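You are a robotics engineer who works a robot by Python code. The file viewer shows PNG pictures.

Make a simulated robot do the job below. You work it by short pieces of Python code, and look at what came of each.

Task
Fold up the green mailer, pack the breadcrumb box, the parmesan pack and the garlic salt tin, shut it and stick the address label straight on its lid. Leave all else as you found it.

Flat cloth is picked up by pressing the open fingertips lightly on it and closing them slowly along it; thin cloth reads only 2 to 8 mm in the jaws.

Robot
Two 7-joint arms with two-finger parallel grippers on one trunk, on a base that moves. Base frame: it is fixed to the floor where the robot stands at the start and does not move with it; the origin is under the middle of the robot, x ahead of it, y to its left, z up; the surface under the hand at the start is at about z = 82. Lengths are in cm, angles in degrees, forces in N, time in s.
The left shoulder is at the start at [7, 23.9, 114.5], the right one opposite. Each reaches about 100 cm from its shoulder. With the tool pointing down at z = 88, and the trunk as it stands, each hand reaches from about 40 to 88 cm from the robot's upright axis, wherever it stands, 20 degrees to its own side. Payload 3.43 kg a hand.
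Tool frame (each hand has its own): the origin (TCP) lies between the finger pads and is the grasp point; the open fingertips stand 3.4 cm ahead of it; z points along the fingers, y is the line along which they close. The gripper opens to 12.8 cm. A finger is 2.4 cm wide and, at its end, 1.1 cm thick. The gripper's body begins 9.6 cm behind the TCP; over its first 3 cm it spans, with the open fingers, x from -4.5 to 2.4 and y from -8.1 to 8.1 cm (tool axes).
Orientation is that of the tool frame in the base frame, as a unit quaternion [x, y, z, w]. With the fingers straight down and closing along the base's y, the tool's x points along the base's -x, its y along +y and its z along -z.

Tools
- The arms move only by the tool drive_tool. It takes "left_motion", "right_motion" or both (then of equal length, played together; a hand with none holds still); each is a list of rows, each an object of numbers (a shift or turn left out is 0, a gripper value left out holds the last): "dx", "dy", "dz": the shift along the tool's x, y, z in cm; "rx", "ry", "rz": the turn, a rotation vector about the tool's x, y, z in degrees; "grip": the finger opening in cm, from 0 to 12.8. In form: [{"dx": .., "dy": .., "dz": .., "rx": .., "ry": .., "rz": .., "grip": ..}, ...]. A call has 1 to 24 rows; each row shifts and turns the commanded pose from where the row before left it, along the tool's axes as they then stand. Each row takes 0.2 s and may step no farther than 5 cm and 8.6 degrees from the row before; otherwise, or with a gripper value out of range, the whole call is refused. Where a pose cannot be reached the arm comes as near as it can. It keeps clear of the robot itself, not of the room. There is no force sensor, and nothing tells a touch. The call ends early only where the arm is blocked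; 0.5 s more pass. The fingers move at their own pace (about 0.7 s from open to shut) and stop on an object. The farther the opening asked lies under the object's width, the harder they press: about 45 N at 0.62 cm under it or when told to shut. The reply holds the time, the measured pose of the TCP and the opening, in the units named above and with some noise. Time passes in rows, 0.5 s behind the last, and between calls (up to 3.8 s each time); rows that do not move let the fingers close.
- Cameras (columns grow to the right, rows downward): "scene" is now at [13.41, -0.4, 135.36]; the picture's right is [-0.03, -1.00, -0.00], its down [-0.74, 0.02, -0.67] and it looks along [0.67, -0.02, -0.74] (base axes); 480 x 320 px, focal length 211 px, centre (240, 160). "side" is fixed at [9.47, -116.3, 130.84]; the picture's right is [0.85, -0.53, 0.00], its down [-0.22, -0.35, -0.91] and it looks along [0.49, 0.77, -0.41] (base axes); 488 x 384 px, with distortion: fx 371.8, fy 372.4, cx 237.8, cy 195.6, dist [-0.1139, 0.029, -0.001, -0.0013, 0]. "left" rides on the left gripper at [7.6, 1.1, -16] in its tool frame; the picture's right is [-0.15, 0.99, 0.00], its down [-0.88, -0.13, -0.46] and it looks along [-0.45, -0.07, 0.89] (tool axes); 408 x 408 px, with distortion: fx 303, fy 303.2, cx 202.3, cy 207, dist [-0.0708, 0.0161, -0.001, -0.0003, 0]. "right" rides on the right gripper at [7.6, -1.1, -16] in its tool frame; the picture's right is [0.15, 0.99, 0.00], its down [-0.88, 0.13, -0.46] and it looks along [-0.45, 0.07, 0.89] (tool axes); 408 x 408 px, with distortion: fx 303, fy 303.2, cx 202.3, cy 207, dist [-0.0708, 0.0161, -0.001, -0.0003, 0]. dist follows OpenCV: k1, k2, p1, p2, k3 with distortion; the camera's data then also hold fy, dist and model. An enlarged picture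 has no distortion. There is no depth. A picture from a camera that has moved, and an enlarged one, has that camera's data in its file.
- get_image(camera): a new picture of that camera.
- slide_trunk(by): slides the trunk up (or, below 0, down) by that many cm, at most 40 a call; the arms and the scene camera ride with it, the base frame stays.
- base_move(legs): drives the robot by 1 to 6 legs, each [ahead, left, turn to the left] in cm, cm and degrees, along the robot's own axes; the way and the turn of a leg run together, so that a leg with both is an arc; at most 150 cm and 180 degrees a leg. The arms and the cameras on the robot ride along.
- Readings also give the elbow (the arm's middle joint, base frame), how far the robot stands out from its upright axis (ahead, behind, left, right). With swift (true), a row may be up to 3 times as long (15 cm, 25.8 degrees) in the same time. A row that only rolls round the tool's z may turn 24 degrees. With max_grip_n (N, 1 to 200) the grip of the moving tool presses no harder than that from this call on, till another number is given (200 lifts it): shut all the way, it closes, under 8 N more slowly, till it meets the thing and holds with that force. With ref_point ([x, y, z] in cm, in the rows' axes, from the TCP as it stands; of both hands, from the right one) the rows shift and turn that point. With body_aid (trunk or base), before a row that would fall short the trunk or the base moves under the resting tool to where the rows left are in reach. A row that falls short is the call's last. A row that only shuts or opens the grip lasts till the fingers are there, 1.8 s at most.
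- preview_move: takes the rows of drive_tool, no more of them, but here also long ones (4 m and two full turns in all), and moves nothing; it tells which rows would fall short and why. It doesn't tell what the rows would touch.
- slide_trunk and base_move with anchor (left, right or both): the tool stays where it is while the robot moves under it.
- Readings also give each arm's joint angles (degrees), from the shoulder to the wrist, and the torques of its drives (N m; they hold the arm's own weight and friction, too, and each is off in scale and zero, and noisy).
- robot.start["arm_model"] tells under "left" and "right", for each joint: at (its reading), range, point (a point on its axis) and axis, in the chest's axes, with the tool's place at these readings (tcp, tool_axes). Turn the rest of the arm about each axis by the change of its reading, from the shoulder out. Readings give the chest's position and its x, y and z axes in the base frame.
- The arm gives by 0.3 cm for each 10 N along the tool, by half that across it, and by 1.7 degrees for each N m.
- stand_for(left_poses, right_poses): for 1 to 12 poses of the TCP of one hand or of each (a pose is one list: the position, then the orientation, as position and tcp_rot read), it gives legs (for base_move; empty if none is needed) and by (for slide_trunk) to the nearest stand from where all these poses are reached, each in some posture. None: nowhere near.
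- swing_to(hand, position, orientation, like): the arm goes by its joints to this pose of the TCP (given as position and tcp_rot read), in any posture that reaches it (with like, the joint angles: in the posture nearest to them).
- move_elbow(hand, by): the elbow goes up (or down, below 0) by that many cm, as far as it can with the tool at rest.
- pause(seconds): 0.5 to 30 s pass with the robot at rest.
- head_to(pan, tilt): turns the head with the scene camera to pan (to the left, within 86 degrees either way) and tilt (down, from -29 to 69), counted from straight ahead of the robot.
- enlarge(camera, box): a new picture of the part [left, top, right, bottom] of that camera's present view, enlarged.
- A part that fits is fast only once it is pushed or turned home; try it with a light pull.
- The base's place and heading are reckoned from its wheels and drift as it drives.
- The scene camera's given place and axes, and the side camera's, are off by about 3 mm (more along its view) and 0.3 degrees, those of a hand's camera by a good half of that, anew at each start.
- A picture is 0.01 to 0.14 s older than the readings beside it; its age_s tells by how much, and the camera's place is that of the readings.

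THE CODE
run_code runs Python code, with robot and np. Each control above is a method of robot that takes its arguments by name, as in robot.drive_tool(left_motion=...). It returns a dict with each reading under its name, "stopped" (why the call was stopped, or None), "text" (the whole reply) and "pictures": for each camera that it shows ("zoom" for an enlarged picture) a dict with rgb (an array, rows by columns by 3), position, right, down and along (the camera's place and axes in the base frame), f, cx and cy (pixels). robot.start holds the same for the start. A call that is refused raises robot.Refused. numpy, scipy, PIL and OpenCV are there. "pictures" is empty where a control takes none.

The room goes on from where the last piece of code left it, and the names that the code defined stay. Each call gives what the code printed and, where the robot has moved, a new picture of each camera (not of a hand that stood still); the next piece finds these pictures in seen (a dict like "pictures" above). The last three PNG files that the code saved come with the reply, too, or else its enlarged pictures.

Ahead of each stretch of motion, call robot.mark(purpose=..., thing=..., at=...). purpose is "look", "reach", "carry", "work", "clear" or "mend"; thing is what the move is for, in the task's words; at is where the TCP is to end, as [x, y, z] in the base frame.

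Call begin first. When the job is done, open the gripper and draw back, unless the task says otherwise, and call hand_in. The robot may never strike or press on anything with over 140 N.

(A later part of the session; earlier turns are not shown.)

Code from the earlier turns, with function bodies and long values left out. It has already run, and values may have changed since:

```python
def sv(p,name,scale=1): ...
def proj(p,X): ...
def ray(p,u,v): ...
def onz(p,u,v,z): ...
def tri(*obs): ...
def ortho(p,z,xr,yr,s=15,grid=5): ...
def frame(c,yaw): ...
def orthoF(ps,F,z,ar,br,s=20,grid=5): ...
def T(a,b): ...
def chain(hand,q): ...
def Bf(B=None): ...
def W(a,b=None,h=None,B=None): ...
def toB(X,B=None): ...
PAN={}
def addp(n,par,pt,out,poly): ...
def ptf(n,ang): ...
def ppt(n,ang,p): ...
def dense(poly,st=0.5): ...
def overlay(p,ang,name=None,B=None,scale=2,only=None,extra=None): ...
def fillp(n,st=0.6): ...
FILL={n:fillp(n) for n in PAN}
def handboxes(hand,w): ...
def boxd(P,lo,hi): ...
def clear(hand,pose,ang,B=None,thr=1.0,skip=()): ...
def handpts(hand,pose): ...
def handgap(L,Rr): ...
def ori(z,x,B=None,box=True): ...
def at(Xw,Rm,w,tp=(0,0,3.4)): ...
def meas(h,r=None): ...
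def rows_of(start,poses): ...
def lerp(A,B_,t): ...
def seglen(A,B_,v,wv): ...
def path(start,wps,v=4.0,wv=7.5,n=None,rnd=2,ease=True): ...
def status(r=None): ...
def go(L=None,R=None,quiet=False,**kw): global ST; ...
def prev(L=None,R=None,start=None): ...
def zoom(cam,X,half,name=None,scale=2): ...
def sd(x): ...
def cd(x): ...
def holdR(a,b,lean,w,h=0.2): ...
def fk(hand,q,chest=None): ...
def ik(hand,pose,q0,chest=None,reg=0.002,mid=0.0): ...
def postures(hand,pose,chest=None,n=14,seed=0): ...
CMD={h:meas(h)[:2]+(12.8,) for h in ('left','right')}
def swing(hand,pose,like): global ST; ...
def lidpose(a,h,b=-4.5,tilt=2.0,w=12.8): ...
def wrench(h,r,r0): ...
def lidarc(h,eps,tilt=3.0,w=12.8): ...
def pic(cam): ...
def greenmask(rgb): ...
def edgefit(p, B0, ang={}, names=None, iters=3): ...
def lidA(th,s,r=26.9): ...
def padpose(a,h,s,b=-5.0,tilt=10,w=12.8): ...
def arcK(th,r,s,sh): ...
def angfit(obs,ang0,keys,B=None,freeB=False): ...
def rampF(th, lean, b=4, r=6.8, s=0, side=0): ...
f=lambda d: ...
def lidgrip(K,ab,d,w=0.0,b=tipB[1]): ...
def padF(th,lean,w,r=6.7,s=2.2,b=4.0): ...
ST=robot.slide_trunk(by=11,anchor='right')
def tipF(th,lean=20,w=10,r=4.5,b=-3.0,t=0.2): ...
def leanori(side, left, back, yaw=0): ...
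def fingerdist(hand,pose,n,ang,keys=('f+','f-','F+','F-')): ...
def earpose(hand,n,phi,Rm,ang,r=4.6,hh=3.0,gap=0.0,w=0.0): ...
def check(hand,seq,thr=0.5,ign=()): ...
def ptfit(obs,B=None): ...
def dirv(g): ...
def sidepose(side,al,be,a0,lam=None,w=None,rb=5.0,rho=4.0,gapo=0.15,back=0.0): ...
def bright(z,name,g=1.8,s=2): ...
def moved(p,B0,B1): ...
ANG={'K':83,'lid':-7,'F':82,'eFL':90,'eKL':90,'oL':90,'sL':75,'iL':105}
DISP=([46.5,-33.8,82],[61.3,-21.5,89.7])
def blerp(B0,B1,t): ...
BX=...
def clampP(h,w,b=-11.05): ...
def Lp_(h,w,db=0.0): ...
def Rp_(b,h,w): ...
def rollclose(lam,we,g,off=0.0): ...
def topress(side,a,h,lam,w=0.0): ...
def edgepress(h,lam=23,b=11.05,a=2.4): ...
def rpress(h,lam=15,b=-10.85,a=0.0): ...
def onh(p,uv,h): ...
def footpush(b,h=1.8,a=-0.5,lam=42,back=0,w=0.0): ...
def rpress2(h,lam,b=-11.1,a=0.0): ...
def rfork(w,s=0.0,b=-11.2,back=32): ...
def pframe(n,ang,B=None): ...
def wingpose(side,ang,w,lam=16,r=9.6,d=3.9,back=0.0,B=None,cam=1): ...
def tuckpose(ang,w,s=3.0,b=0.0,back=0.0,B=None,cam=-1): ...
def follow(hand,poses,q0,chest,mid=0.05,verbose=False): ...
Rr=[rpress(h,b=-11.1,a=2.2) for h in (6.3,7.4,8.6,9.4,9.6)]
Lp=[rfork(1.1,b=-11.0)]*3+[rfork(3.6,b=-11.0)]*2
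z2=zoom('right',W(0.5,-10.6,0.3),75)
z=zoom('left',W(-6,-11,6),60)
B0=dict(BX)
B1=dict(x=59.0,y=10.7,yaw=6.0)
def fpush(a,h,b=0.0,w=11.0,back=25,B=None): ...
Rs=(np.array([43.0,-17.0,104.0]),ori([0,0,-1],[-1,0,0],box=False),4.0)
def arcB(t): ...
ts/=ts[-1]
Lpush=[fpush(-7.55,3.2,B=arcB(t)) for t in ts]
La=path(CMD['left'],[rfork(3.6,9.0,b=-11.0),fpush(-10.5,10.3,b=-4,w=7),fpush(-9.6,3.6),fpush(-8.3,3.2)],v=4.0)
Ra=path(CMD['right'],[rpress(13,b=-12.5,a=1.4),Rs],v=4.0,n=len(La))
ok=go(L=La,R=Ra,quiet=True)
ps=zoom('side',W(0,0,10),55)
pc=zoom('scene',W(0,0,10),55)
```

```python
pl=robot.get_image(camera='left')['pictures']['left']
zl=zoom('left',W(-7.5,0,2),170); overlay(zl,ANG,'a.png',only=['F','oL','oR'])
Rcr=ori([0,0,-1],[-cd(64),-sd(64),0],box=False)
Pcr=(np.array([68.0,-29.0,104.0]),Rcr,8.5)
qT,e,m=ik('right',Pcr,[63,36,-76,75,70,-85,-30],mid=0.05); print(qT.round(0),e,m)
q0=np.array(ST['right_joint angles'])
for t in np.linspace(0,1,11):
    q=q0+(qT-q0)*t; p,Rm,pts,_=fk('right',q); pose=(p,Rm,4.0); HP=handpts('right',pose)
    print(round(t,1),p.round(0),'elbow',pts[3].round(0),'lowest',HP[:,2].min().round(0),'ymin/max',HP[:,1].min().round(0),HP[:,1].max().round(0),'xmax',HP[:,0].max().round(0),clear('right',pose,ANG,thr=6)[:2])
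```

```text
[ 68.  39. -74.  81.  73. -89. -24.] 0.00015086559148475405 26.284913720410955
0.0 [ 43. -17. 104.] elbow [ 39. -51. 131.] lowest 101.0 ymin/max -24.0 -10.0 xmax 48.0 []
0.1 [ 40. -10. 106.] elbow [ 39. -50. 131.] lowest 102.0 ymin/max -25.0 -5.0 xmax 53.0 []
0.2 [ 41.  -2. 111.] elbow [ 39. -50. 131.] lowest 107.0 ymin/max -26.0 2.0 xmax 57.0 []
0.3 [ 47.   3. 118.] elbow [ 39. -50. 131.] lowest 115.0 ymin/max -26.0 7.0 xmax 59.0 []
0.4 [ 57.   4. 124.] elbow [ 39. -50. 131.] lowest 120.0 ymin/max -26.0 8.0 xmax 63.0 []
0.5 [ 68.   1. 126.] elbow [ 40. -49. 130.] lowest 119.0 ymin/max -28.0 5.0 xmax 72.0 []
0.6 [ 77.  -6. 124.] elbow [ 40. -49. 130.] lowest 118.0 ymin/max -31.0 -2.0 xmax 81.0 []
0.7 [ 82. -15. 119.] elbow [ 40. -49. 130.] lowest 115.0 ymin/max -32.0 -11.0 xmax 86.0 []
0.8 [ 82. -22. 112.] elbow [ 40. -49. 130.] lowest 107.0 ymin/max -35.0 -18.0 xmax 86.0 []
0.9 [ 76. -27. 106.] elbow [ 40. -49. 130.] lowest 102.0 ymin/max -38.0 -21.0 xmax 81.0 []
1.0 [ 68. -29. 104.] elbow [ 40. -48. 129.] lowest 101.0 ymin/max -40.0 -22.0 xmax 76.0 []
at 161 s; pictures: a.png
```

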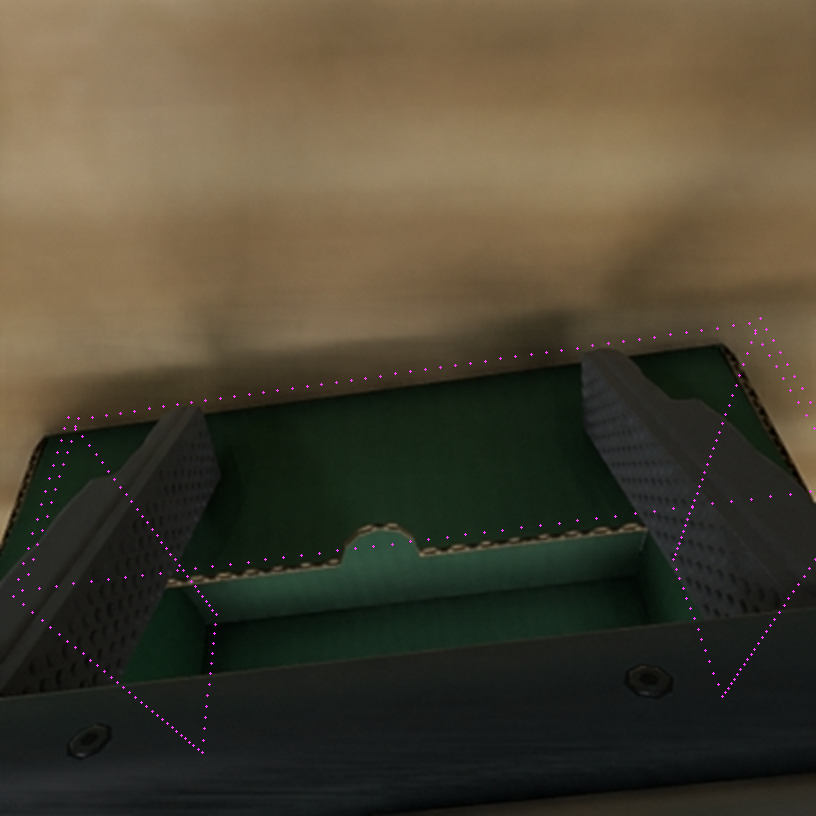

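```python
Bn=ptfit([(zl,(-7.55,-11.7,0.1),(41/2,438/2)),(zl,(-7.55,11.7,0.1),(727/2,344/2)),(ps,(-7.6,-11.72,0.0),(503/2,741/2)),(ps,(7.6,-11.72,0.0),(818/2,661/2))])
BX.update(Bn)
B1=arcB(1.0)
park=wingpose(1,ANG,3.0,back=9); park=(park[0]+Bf()[1]@np.array([-3,6,8.0]),park[1],3.0)
Lw_=path(CMD['left'],[fpush(-11,5.5,b=0.5,w=10,B=B1),fpush(-10,17,b=12,w=7,back=15),park],v=4.5)
print(len(Lw_),[clear('left',l,ANG,thr=1.5) for l in Lw_], toB(park[0]))
r=prev(L=Lw_)
```

```text
[59.59  9.59  4.74] res [ 0.12 -0.49  0.03 -0.13  0.09  0.03  0.41 -0.05]
17 [[], [], [], [], [], [], [], [], [], [], [], [], [], [], [], [], []] [ 5.32 23.82 36.46]
every row is in reach
at 161 s; pictures: scene, side
```

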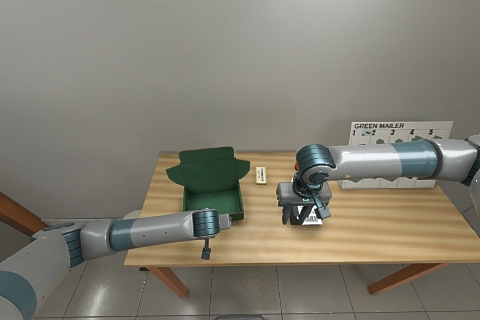

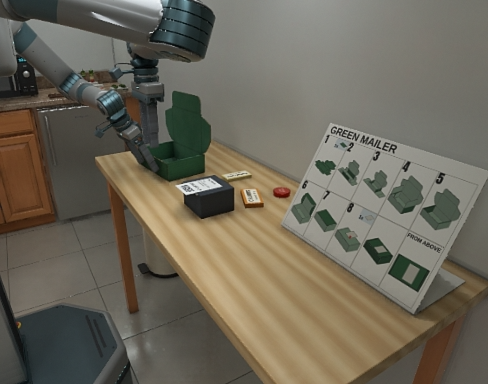

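```python
robot.mark(purpose='clear',thing='green mailer',at=[float(x) for x in park[0]])
go(L=Lw_)
Psw=(np.array([57.0,-30.0,112.0]),Rcr,4.0)
qT,e,m=ik('right',Psw,[68,39,-76,90,73,-89,-24],mid=0.05); print(qT.round(0),e,m)
robot.mark(purpose='reach',thing='breadcrumb box',at=[float(x) for x in Psw[0]])
try:
    swing('right',Psw,qT)
except robot.Refused as ex: print('refused',ex)
```

```text
left tcp [ 62.95  33.93 118.32] tipB [ 5.25 23.02 33.06] err [ 0.03  0.17 -0.14] rot [-0.44 -0.11  0.08] w 2.96 q [74.6, 54.6, -67.4, 92.5, 95.0, -90.6, -48.2]
right tcp [ 43.07 -17.18 104.13] tipB [-18.68 -25.31  18.73] err [ 0.07 -0.18  0.13] rot [ 0.    0.23 -0.23] w 4.0 q [72.3, 42.9, -94.5, 130.5, -110.7, 86.0, -91.1]
chest [0.52, 0.09, 141.61] stopped None
[ 72.  52. -74. 109.  80. -95.  -9.] 0.0003375141295501457 20.391377501808748
left tcp [ 62.91  33.89 118.33] tipB [ 5.21 22.98 33.07] err [-0.01  0.13 -0.13] rot [-0.44 -0.11  0.08] w 2.96 q [74.2, 54.6, -67.5, 92.6, 94.8, -90.2, -48.3]
right tcp [ 57.04 -30.14 112.01] tipB [ -5.8  -39.39  26.61] err [ 0.04 -0.14  0.01] rot [-0.17 -0.38 -0.24] w 4.0 q [70.4, 51.9, -73.0, 109.3, 78.7, -95.0, -8.8]
chest [0.56, -0.01, 142.17] stopped None
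at 172 s; pictures: scene, right, left, side
```

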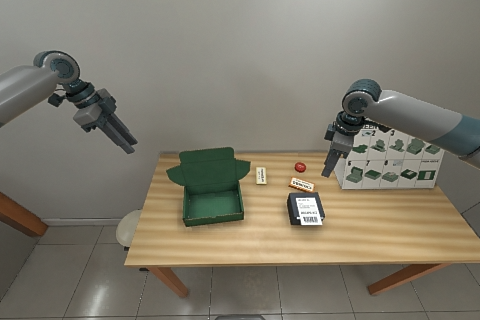

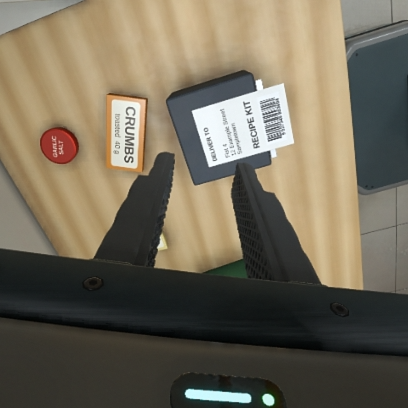

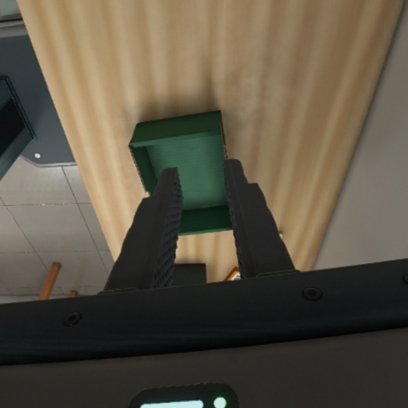

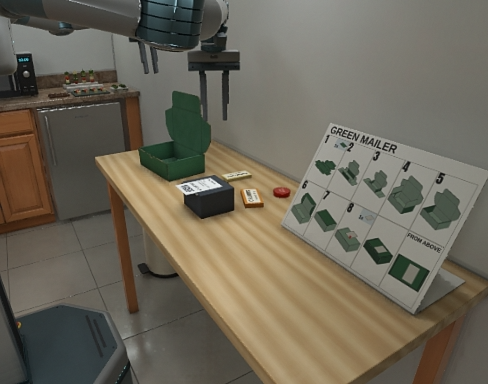

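```python
gR=zoom('right',np.array([74,-31,83.7]),62,'a.png')
gS=zoom('side',np.array([75,-24,83]),42,'b.png')
gC=zoom('scene',np.array([75,-23,83]),36,'c.png')
```

```text
at 172 s; pictures: a.png, b.png, c.png
```

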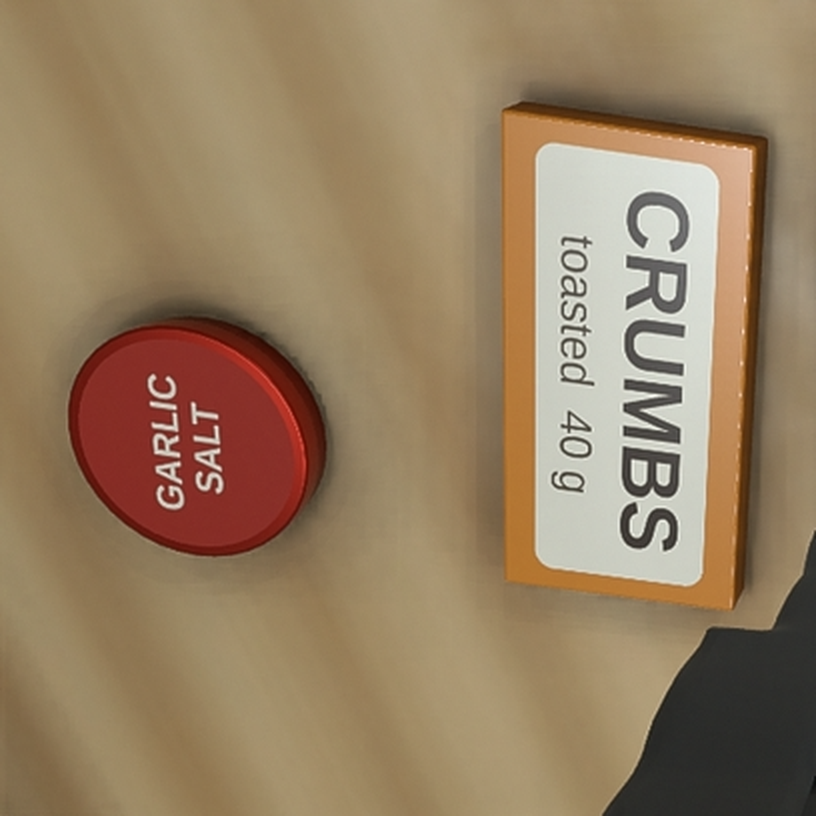

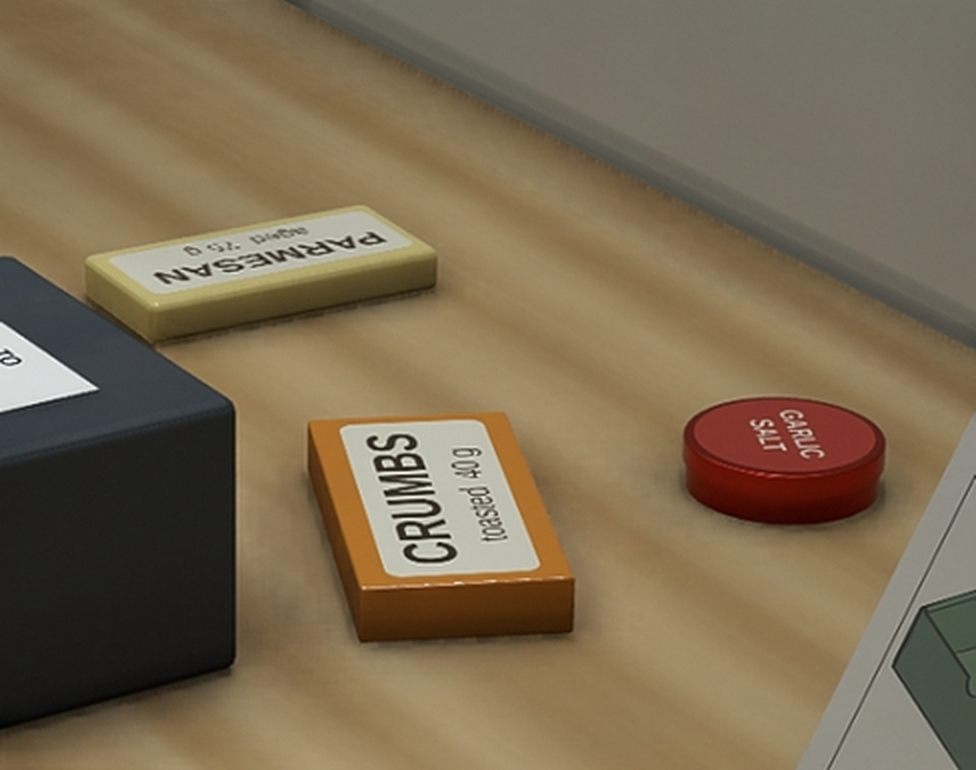

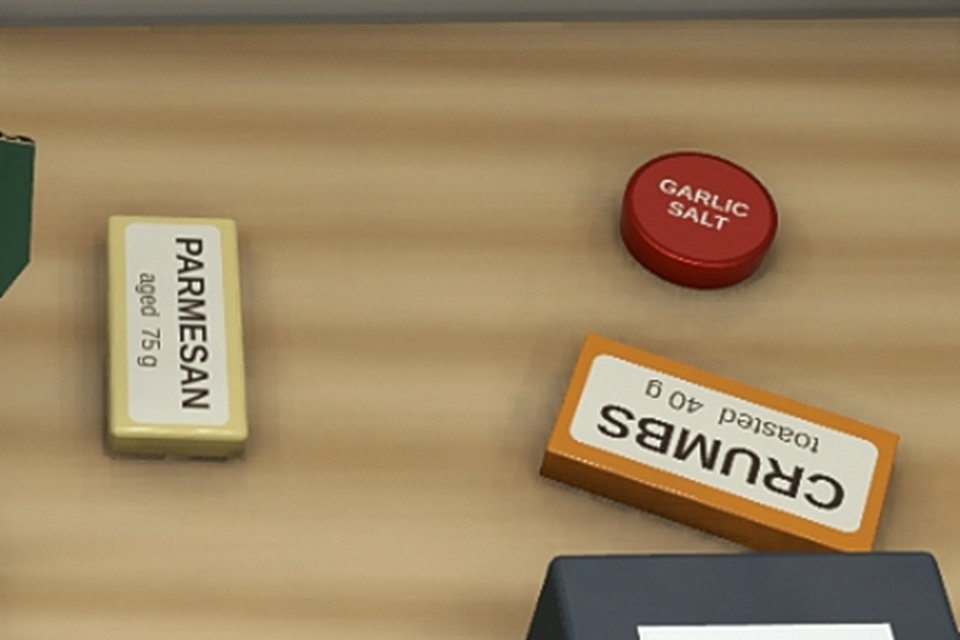

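```python
def T(*o): 
    X,e=tri(*[(p,u/2,v/2) for p,(u,v) in o]); return X.round(2),np.round(e,2)
def Z(p,uv,z): return onz(p,uv[0]/2,uv[1]/2,z).round(2)
cr=[((502,110),(575,576),(899,435)),((505,581),(506,412),(588,335)),((735,609),(308,420),(545,448)),((757,145),(359,586),None)]
for a,b,c in cr:
    print(T((gR,a),(gS,b)),'R',Z(gR,a,83.65),'S',Z(gS,b,83.65),'C',Z(gC,c,83.65) if c else '')
print('bottom',Z(gS,(572,631),82),Z(gS,(359,641),82),Z(gR,(522,101),82),Z(gR,(769,139),82))
print('tin',T((gR,(188,440)),(gS,(785,436))),Z(gR,(188,440),83.7),Z(gC,(700,210),83.7),Z(gS,(785,436),83.7),np.linalg.norm(Z(gS,(683,437),83.7)-Z(gS,(887,445),83.7)),np.linalg.norm(Z(gC,(622,200),83.7)-Z(gC,(778,220),83.7)))
pa=[((367,205),(108,215)),((438,250),(237,219)),((154,306),(248,438)),((85,257),(108,434))]
for b,c in pa: print('parm',T((gS,b),(gC,c)),Z(gS,b,83.35),Z(gC,c,83.35))
print(Z(gS,(436,286),82),Z(gS,(156,343),82))
bC=zoom('scene',W(0,0,4),40); bS=zoom('side',W(0,0,4),44); bL=zoom('left',W(0,0,4),75)
overlay(bC,ANG,'a.png',only=['F','K','oL','oR','iL','iR']);overlay(bS,ANG,'b.png',only=['F','K','oL','oR','iL','iR']);overlay(bL,ANG,'c.png',only=['F','K','oL','oR','iL','iR'])
```

```text
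(array([ 69.  , -36.62,  83.64]), array([0.11, 0.11])) R [ 69.1  -36.67  83.65] S [ 68.85 -36.64  83.65] C [ 69.57 -36.35  83.65]
(array([ 73.8 , -26.72,  83.49]), array([0.11, 0.11])) R [ 73.83 -26.81  83.65] S [ 73.45 -27.03  83.65] C [ 74.17 -26.46  83.65]
(array([ 68.72, -24.37,  83.54]), array([0.08, 0.08])) R [ 68.76 -24.44  83.65] S [ 68.5  -24.56  83.65] C [ 69.35 -24.05  83.65]
(array([ 63.96, -34.25,  83.67]), array([0.12, 0.12])) R [ 64.07 -34.31  83.65] S [ 63.86 -34.19  83.65] C 
bottom [ 68.92 -36.48  82.  ] [ 63.98 -34.04  82.  ] [ 69.12 -36.68  82.  ] [ 64.11 -34.23  82.  ]
tin (array([ 79.36, -32.19,  83.51]), array([0.14, 0.14])) [ 79.39 -32.27  83.7 ] [ 79.8  -31.68  83.7 ] [ 78.88 -32.56  83.7 ] 5.536867345349709 5.650106193692291
parm (array([80.35, -9.85, 83.11]), array([0.22, 0.22])) [ 79.63 -10.65  83.35] [80.43 -9.89 83.35]
parm (array([ 79.88, -14.57,  83.25]), array([0.25, 0.25])) [ 79.31 -15.08  83.35] [ 80.11 -14.63  83.35]
parm (array([ 70.08, -13.91,  83.23]), array([0.21, 0.21])) [ 69.61 -14.39  83.35] [ 70.25 -13.95  83.35]
parm (array([70.47, -9.1 , 83.12]), array([0.19, 0.19])) [69.88 -9.83 83.35] [70.54 -9.12 83.35]
[ 79.51 -14.71  82.  ] [ 69.85 -14.06  82.  ]
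at 172 s; pictures: a.png, b.png, c.png
```

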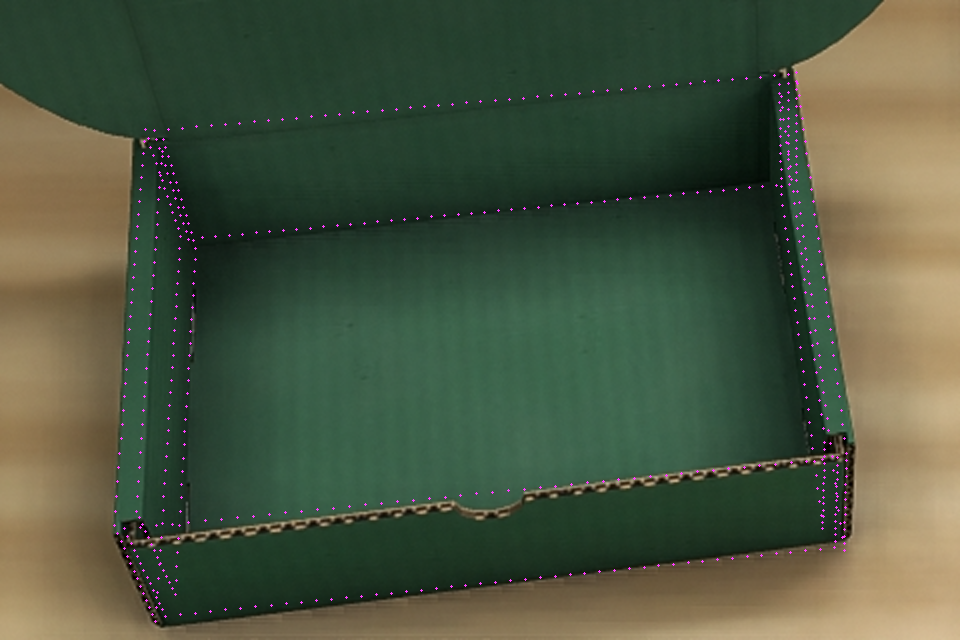

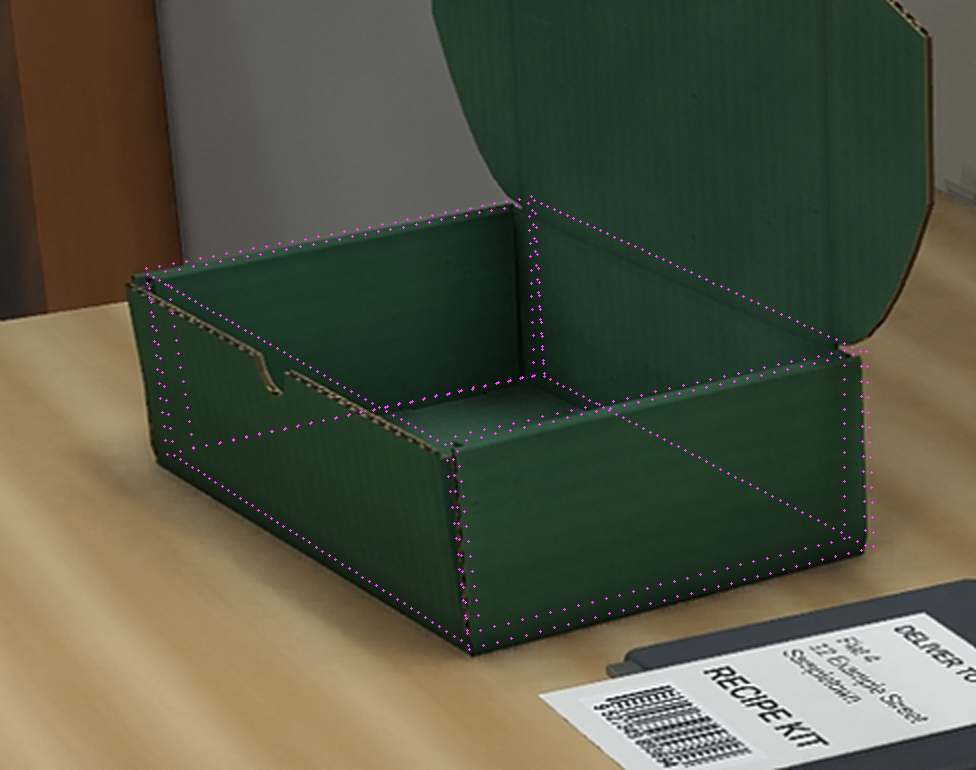

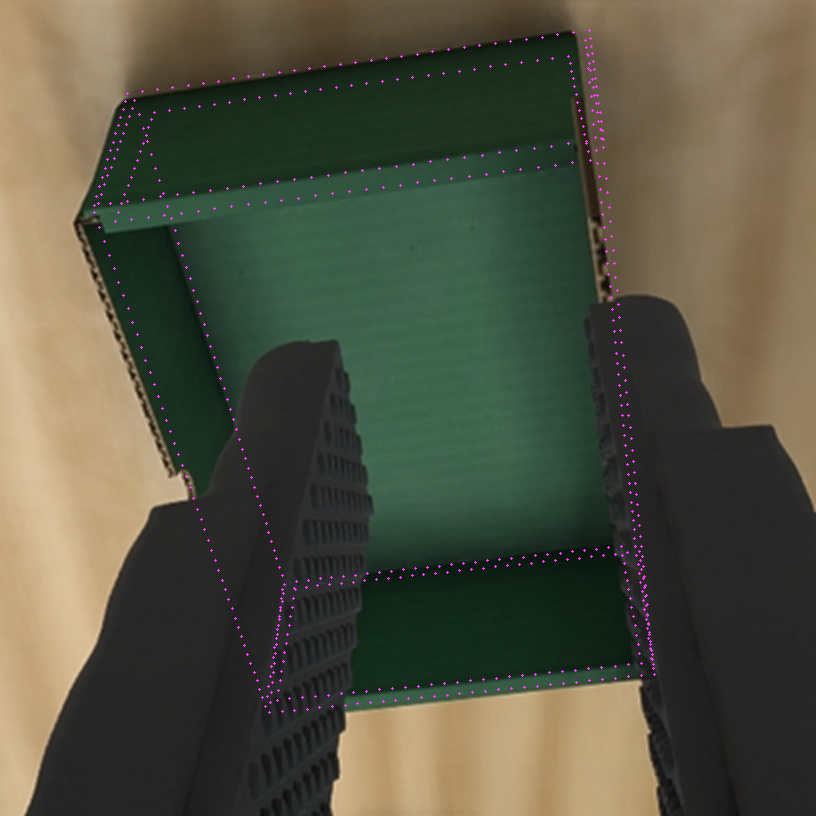

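```python
BX.update(ptfit([(bC,(-7.55,11.7,0.05),(80,313)),(bC,(-7.55,-11.7,0.05),(851/2,537/2)),(bS,(-7.55,11.7,0.05),(155/2,230)),(bS,(-7.55,-11.7,0.05),(236,655/2)),(bS,(7.55,-11.7,0.05),(432,553/2)),(bL,(-7.55,11.7,0.05),(61,50)),(bL,(7.55,11.7,0.05),(288,15.5))]))
def vert(x,y,z,yaw,w): return (np.array([x,y,z],float),ori([0,0,-1],[-cd(yaw),-sd(yaw),0],box=False),float(w))
Gc=vert(68.9,-30.5,85.7,64.2,7.6)
pre=vert(68.9,-30.5,90.5,64.2,7.6)
robot.mark(purpose='reach',thing='breadcrumb box',at=[float(x) for x in Gc[0]])
c0=ST['chest position'][2]
ST=robot.slide_trunk(by=-12); print(ST['stopped'])
for h_ in ('left','right'): CMD[h_]=(CMD[h_][0]+np.array([0,0,-12.0]),CMD[h_][1],CMD[h_][2])
status()
Rr=path(CMD['right'],[vert(67,-30.4,97,64.2,7.6),pre],v=4.0)
print([float(boxd(handpts('right',p),*DISP).min().round(1)) for p in Rr+[Gc]])
r=prev(R=Rr+path(pre,[Gc]))
if 'every row' in r['text']: go(R=Rr)
zr=zoom('right',np.array([68.9,-30.5,83.5]),120,'a.png')
```

```text
[59.42  9.48  5.66] res [-0.03  0.17  0.08  0.44  0.2  -0.06  0.13 -0.05  0.36 -0.13 -0.08 -0.11
  0.   -0.11]
None
left tcp [ 62.89  33.8  106.38] tipB [ 5.73 22.9  21.12] err [-0.03  0.04 -0.08] rot [-0.44 -0.11  0.08] w 2.96 q [75.0, 54.7, -68.3, 92.5, 95.2, -90.1, -48.3]
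right tcp [ 56.97 -29.99 100.04] tipB [ -6.31 -39.05  14.64] err [-0.03  0.01  0.04] rot [-0.23 -0.28 -0.24] w 4.0 q [70.6, 51.8, -72.9, 109.2, 78.9, -95.3, -8.7]
chest [0.41, 0.06, 129.87] stopped None
[6.4, 5.5, 4.2, 2.3, 2.2, 2.5, 2.1]
every row is in reach
left tcp [ 62.92  33.77 106.33] tipB [ 5.76 22.87 21.07] err [-0.    0.01 -0.13] rot [-0.44 -0.11  0.08] w 2.96 q [75.0, 54.7, -68.3, 92.6, 95.2, -90.1, -48.2]
right tcp [ 69.09 -30.51  90.62] tipB [  5.67 -40.74   5.22] err [ 0.19 -0.01  0.12] rot [ 0.04  0.16 -0.19] w 7.61 q [67.4, 38.6, -74.5, 77.5, 72.7, -87.1, -27.0]
chest [0.58, 0.03, 130.01] stopped None
at 177 s; pictures: scene, right, left, side, a.png
```

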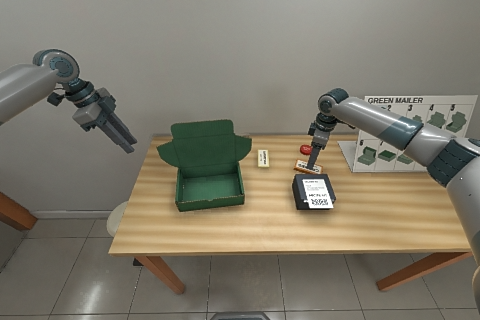

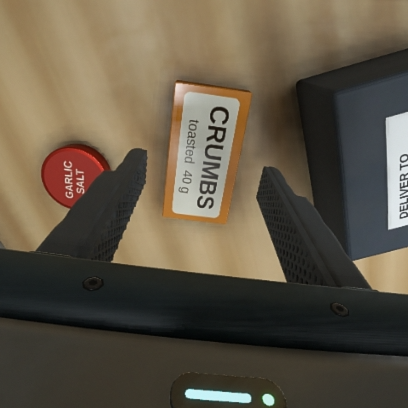

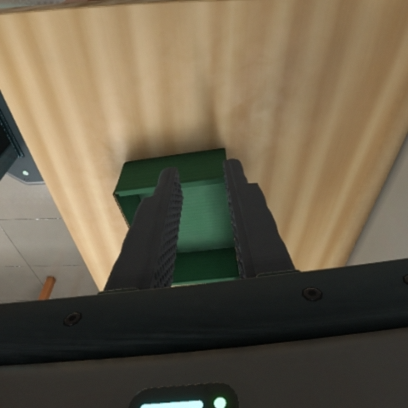

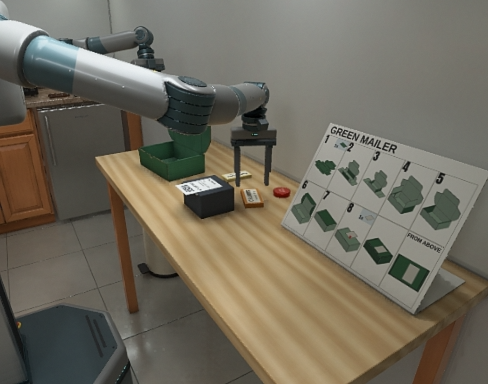

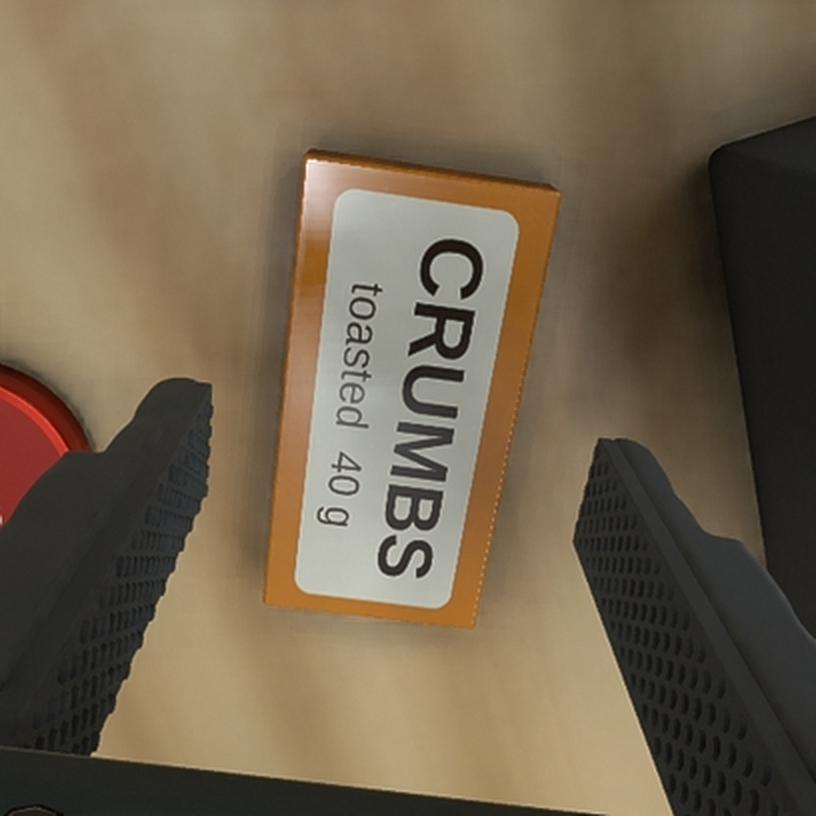

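```python
pm=meas('right')
obs=np.array([(211,383),(598,438),(208,492),(574,543)],float)
pred=np.array([proj(zr,pm[0]+pm[1]@np.array(t))*2 for t in [(1.15,-3.8,3.4),(1.15,3.8,3.4),(-1.15,-3.8,3.4),(-1.15,3.8,3.4)]])
print(pred.round(),(obs-pred).round(), zr['f'])
off=(obs-pred).mean(0)
for o in (np.zeros(2),off):
    P=np.array([Z(zr,np.array(uv)-o,83.55) for uv in [(305,157),(263,603),(473,628),(561,193)]])
    print(P.mean(0),np.degrees(np.arctan2(*(P[1]-P[0]+P[2]-P[3])[[1,0]])),np.linalg.norm(P[1]-P[0]),np.linalg.norm(P[3]-P[0]),((P.mean(0)-pm[0])@pm[1]).round(2))
print(Z(zr,(712,160),82.0), Z(zr,(712,160),89.4))
```

```text
[[223. 397.]
 [595. 450.]
 [215. 502.]
 [569. 550.]] [[-12. -14.]
 [  3. -12.]
 [ -7. -10.]
 [  5.  -7.]] 499.8
[ 69.13 -30.57  83.55] 64.42774267414451 10.94917805134248 5.5609441644382684 [ 0.03 -0.08  7.07]
[ 69.15 -30.29  83.55] 64.55666471654376 11.061342594820934 5.587530760541727 [-0.23  0.02  7.07]
[ 60.61 -33.76  82.  ] [ 62.54 -34.99  89.4 ]
at 177 s; pictures: none, as the robot has not moved
```

```python
Gc=vert(68.95,-30.4,85.68,64.4,7.6)
robot.mark(purpose='reach',thing='breadcrumb box',at=[float(x) for x in Gc[0]])
go(R=path(CMD['right'],[Gc],v=2.5)+[(Gc[0],Gc[1],5.25)])
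def inbox(a,b,h,w,yaw=0):   # h: fingertips above the table
    X=W(a,b,h+3.4); return vert(X[0],X[1],X[2],BX['yaw']+yaw,w)
def objclear(pose,L,Wd,H,ang=None,thr=1.0):
    p,Rm,_=pose; out=[]; lo=np.array([-L/2,-Wd/2,3.65-H]); hi=np.array([L/2,Wd/2,3.65])
    for n in PAN:
        d=boxd((W(ppt(n,ang or ANG,FILL[n]))-p)@Rm,lo,hi).min()-0.13
        if d<thr: out.append((n,round(float(d),2)))
    return out
Rr=path(CMD['right'],[vert(68.95,-30.4,96,64.4,5.25),vert(60,-17,97.5,30,5.25),inbox(-0.3,-4,11,5.25),inbox(0.3,5.6,10,5.25),inbox(0.6,5.6,6.0,5.25)],v=4.2)
print(len(Rr))
for p in Rr: print(p[0].round(1),clear('right',p,ANG,thr=1.5),objclear(p,11,5.6,1.55,thr=1.5),round(float(boxd(handpts('right',p),*DISP).min()),1),round(handgap(CMD['left'],p)[0],1))
r=prev(R=Rr+[inbox(0.6,5.6,0.6,5.25)])
zr=zoom('right',np.array([68.9,-30.5,83.5]),150,'a.png')
```

```text
left tcp [ 62.86  33.91 106.24] tipB [ 5.71 23.01 20.98] err [-0.06  0.15 -0.22] rot [-0.44 -0.11  0.08] w 2.96 q [75.0, 54.7, -68.2, 92.6, 95.2, -90.1, -48.2]
right tcp [ 68.91 -30.33  85.9 ] tipB [  5.53 -40.55   0.5 ] err [-0.04  0.07  0.22] rot [-0.04 -0.16  0.18] w 5.45 q [64.7, 37.4, -76.6, 74.9, 71.2, -82.3, -28.1]
chest [0.57, 0.04, 129.96] stopped None
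16
[ 69.  -30.4  87.7] [] [] 3.2 55.0
[ 68.9 -30.3  91.7] [] [] 3.7 54.9
[ 67.7 -28.6  95. ] [] [] 3.2 52.9
[ 65.9 -25.8  96.4] [] [] 3.4 49.7
[ 64.  -23.   96.8] [] [] 3.7 46.6
[ 62.4 -19.7  97.1] [] [] 4.3 43.2
[ 61.1 -16.   97.2] [] [] 4.5 39.4
[ 60.3 -12.   97.2] [] [] 6.9 35.6
[59.8 -8.  97.1] [] [] 10.3 31.7
[59.7 -4.  96.9] [] [] 14.1 27.9
[59.6  0.  96.6] [] [] 18.0 24.1
[59.5  4.1 96.4] [] [] 22.0 20.3
[59.4  8.1 96.1] [] [] 25.9 16.4
[59.3 12.1 95.6] [] [] 29.9 12.4
[59.3 15.1 93.4] [] [] 32.4 9.4
[59.5 15.1 91.4] [] [('K', 1.32), ('lid', 1.34)] 31.7 9.4
every row is in reach
at 179 s; pictures: scene, right, side, a.png
```

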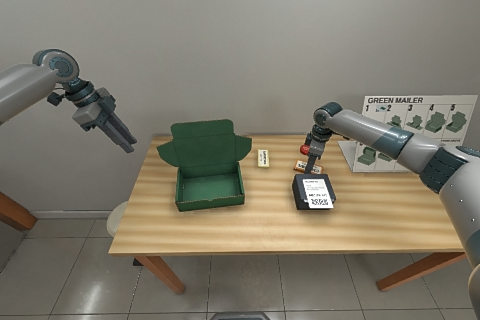

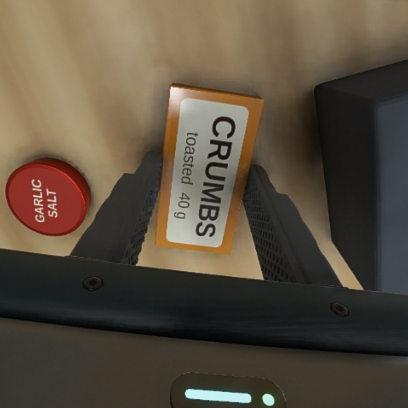

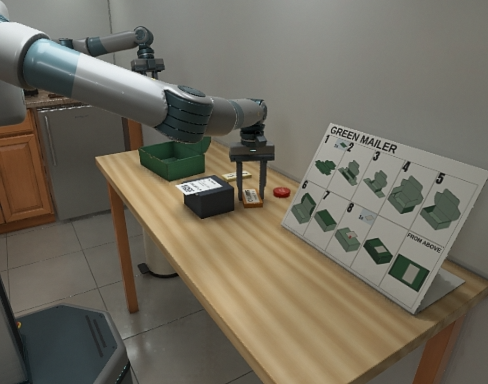

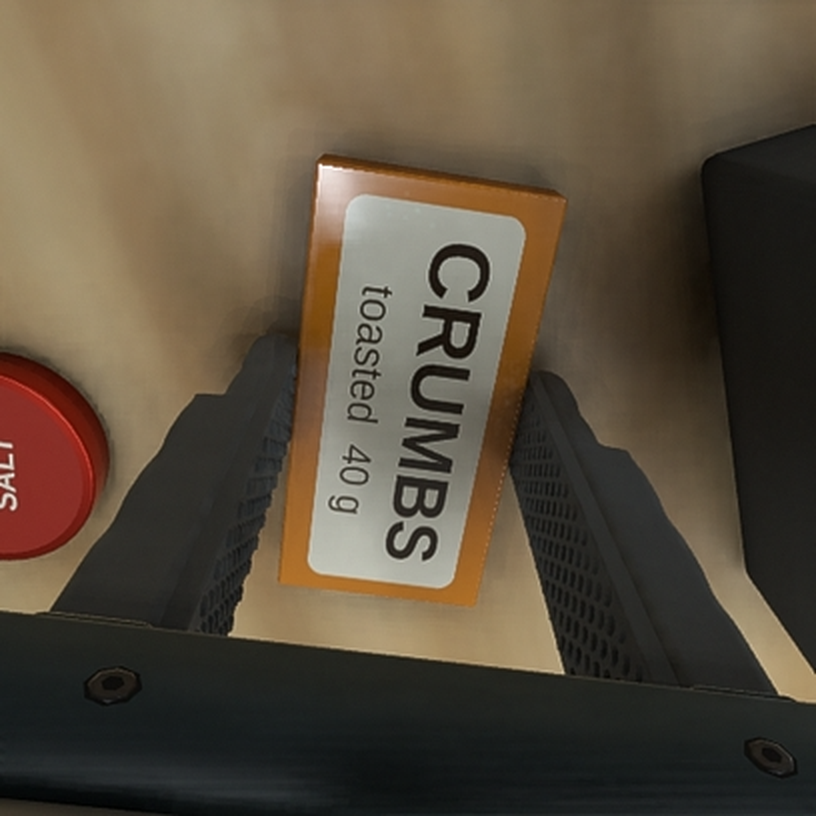

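```python
robot.mark(purpose='carry',thing='breadcrumb box',at=[float(x) for x in inbox(0.6,5.6,0.6,5.25)[0]])
go(R=Rr)
zr=zoom('right',W(0,5,2),190); overlay(zr,ANG,'a.png',only=['F','K','sL','iL'])
zl=zoom('left',W(0,5,4),90,'b.png')
zc=zoom('scene',W(0,2,4),45,'c.png')
```

```text
left tcp [ 62.88  33.88 106.24] tipB [ 5.73 22.98 20.98] err [-0.04  0.12 -0.22] rot [-0.44 -0.11  0.08] w 2.96 q [74.9, 54.6, -68.3, 92.8, 95.0, -89.9, -48.1]
right tcp [59.31 14.99 91.31] tipB [0.44 5.51 5.91] err [-0.15 -0.12 -0.09] rot [ 0.23 -0.1  -0.04] w 5.47 q [65.7, -5.7, -76.7, 71.1, 61.7, -95.4, 66.8]
chest [0.54, 0.29, 130.13] stopped None
at 182 s; pictures: scene, right, side, a.png, b.png, c.png
```

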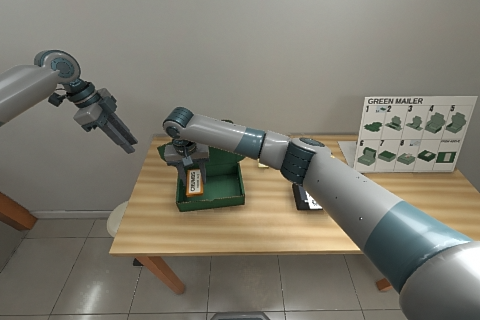

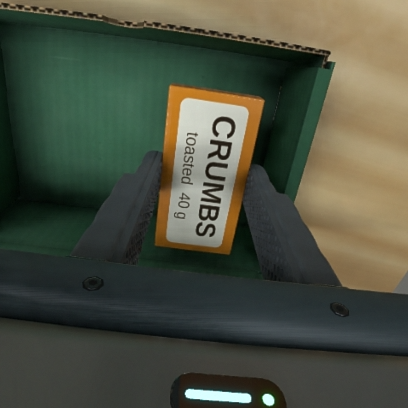

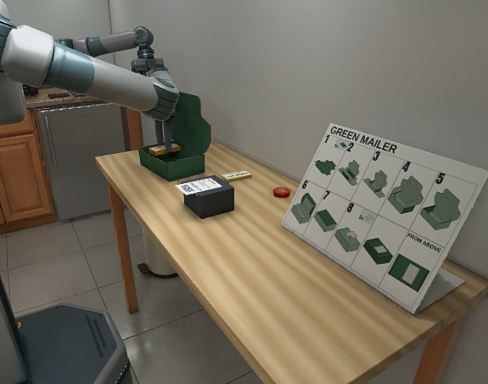

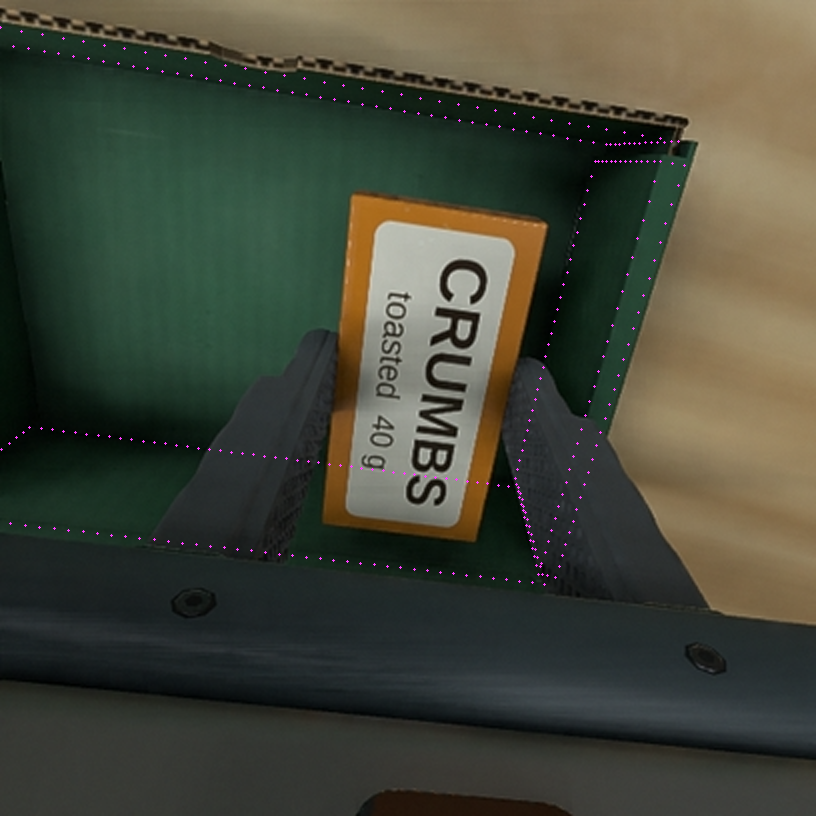

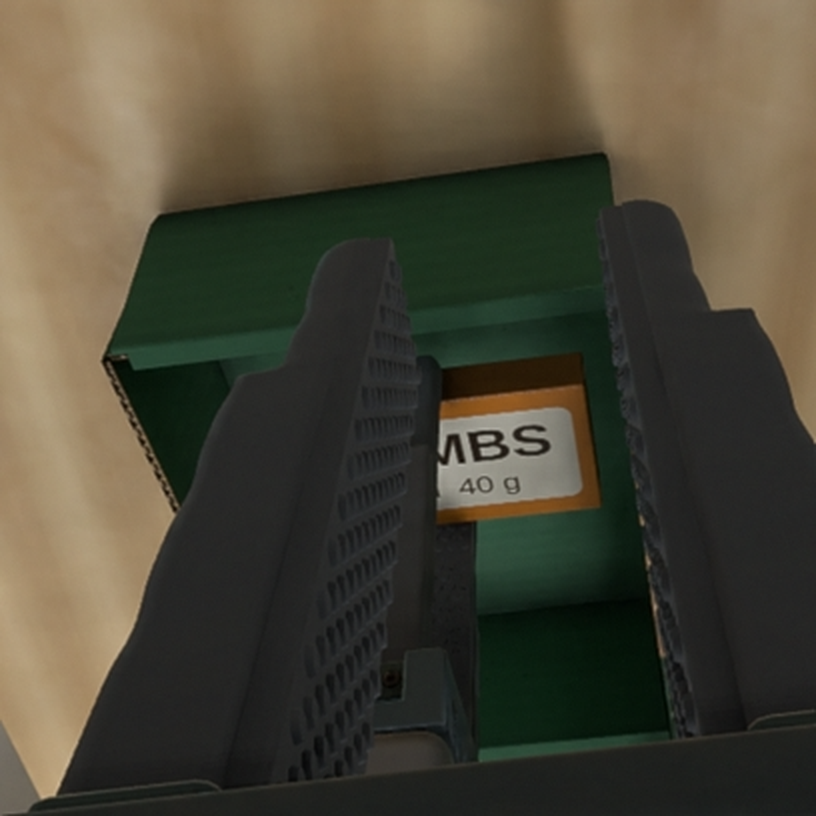

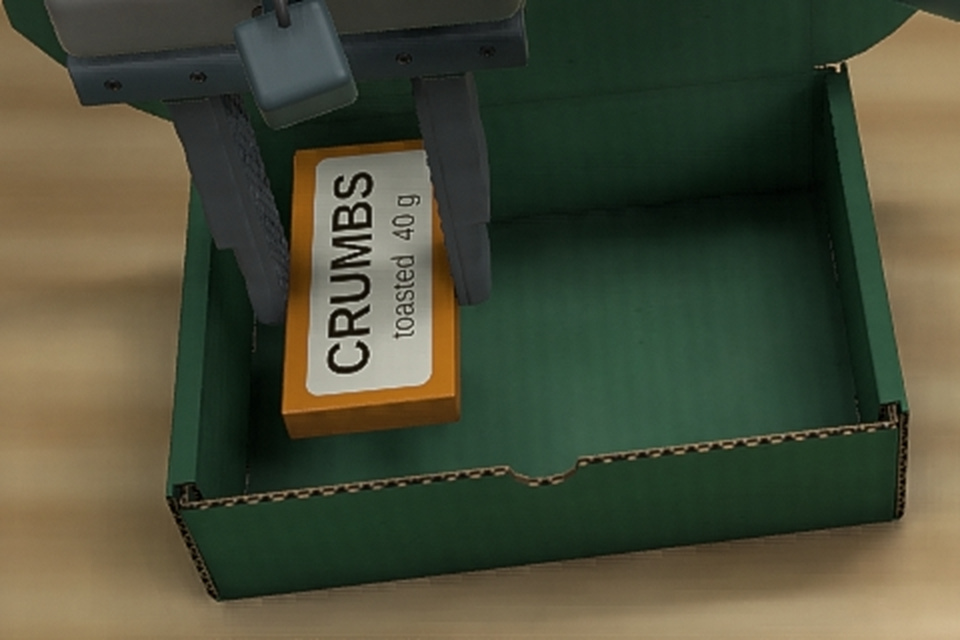

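```python
Pc=inbox(0.6,5.7,0.6,5.25)
robot.mark(purpose='carry',thing='breadcrumb box',at=[float(x) for x in Pc[0]])
ok=go(R=path(CMD['right'],[Pc],v=2.5)+[(Pc[0],Pc[1],6.3)])
preP=vert(75.1,-12.0,90.0,-4.5,6.8)
Rr=path(CMD['right'],[inbox(0.5,5.5,10.5,6.3),inbox(-0.5,-10,11,6.5),vert(62,-17,96,0,6.8),vert(73.5,-17,95,-4.5,6.8),preP],v=4.3)
print(len(Rr))
for p in Rr: print(p[0].round(1),clear('right',p,ANG,thr=1.5),round(float(boxd(handpts('right',p),*DISP).min()),1))
r=prev(R=Rr+[vert(75.1,-12.0,85.65,-4.5,6.8)])
```

```text
left tcp [ 62.86  33.96 106.23] tipB [ 5.72 23.06 20.97] err [-0.06  0.2  -0.23] rot [-0.44 -0.11  0.08] w 2.96 q [74.9, 54.6, -68.3, 92.7, 95.0, -89.9, -48.1]
right tcp [59.53 15.18 86.1 ] tipB [0.66 5.67 0.7 ] err [ 0.08 -0.03  0.1 ] rot [ 0.1   0.23 -0.04] w 6.26 q [62.7, -6.7, -79.5, 65.6, 59.8, -90.3, 64.0]
chest [0.52, 0.34, 130.12] stopped None
14
[59.4 15.2 88.1] [('eFL', 'f+', 1.29), ('eFL', 'F+', 1.36), ('eKL', 'f+', 1.29), ('eKL', 'F+', 0.98), ('oL', 'F+', 0.99), ('sL', 'f+', 0.97), ('sL', 'F+', 0.34), ('iL', 'f+', 0.94), ('iL', 'F+', 0.34)] 30.7
[59.4 14.8 92.3] [('sL', 'f+', 1.33), ('iL', 'f+', 1.33)] 31.5
[59.5 12.1 95.4] [] 29.3
[59.6  7.9 96.1] [] 25.2
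[59.8  3.6 96.2] [] 20.9
[60.1 -0.7 96.3] [] 16.7
[60.5 -4.9 96.3] [] 12.5
[61.  -9.1 96.2] [] 8.5
[ 62.1 -13.3  96. ] [] 4.8
[ 64.8 -16.3  95.8] [] 3.6
[ 69.  -17.   95.4] [] 6.7
[ 72.9 -16.1  94.2] [] 10.2
[ 74.6 -13.5  91.5] [] 12.3
[ 75.1 -12.   90. ] [] 13.0
every row is in reach
at 184 s; pictures: scene, right, side
```

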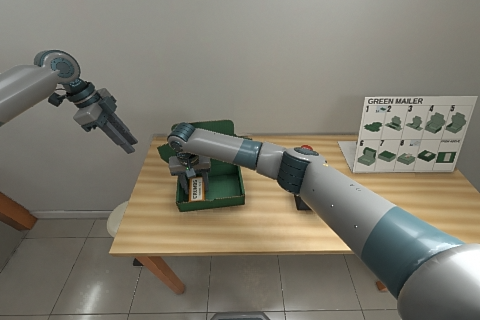

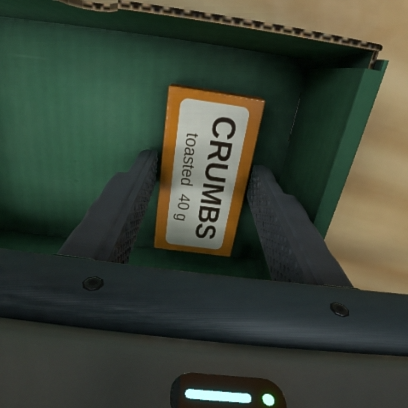

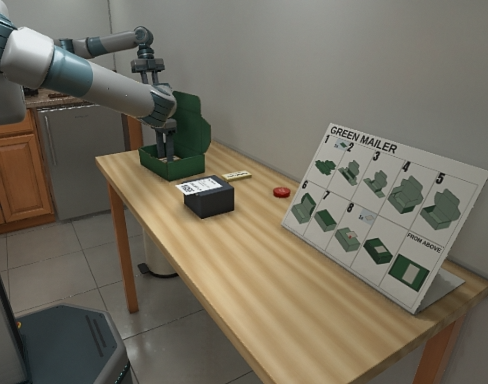

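```python
robot.mark(purpose='reach',thing='parmesan pack',at=[75.1,-12.0,85.65])
go(R=Rr)
zr=zoom('right',np.array([75.1,-12,83.2]),120,'a.png')
zc=zoom('scene',W(0,0,4),45,'c.png')
```

```text
left tcp [ 62.85  33.92 106.24] tipB [ 5.7  23.03 20.98] err [-0.07  0.16 -0.22] rot [-0.44 -0.11  0.08] w 2.96 q [74.8, 54.8, -68.3, 92.8, 95.1, -89.9, -48.2]
right tcp [ 75.35 -11.75  89.96] tipB [ 13.75 -22.71   4.56] err [ 0.25  0.25 -0.04] rot [-0.22  0.12  0.14] w 6.77 q [68.8, 13.4, -71.2, 55.9, 65.2, -89.1, 43.6]
chest [0.64, 0.09, 130.1] stopped None
at 187 s; pictures: scene, right, side, a.png, c.png
```

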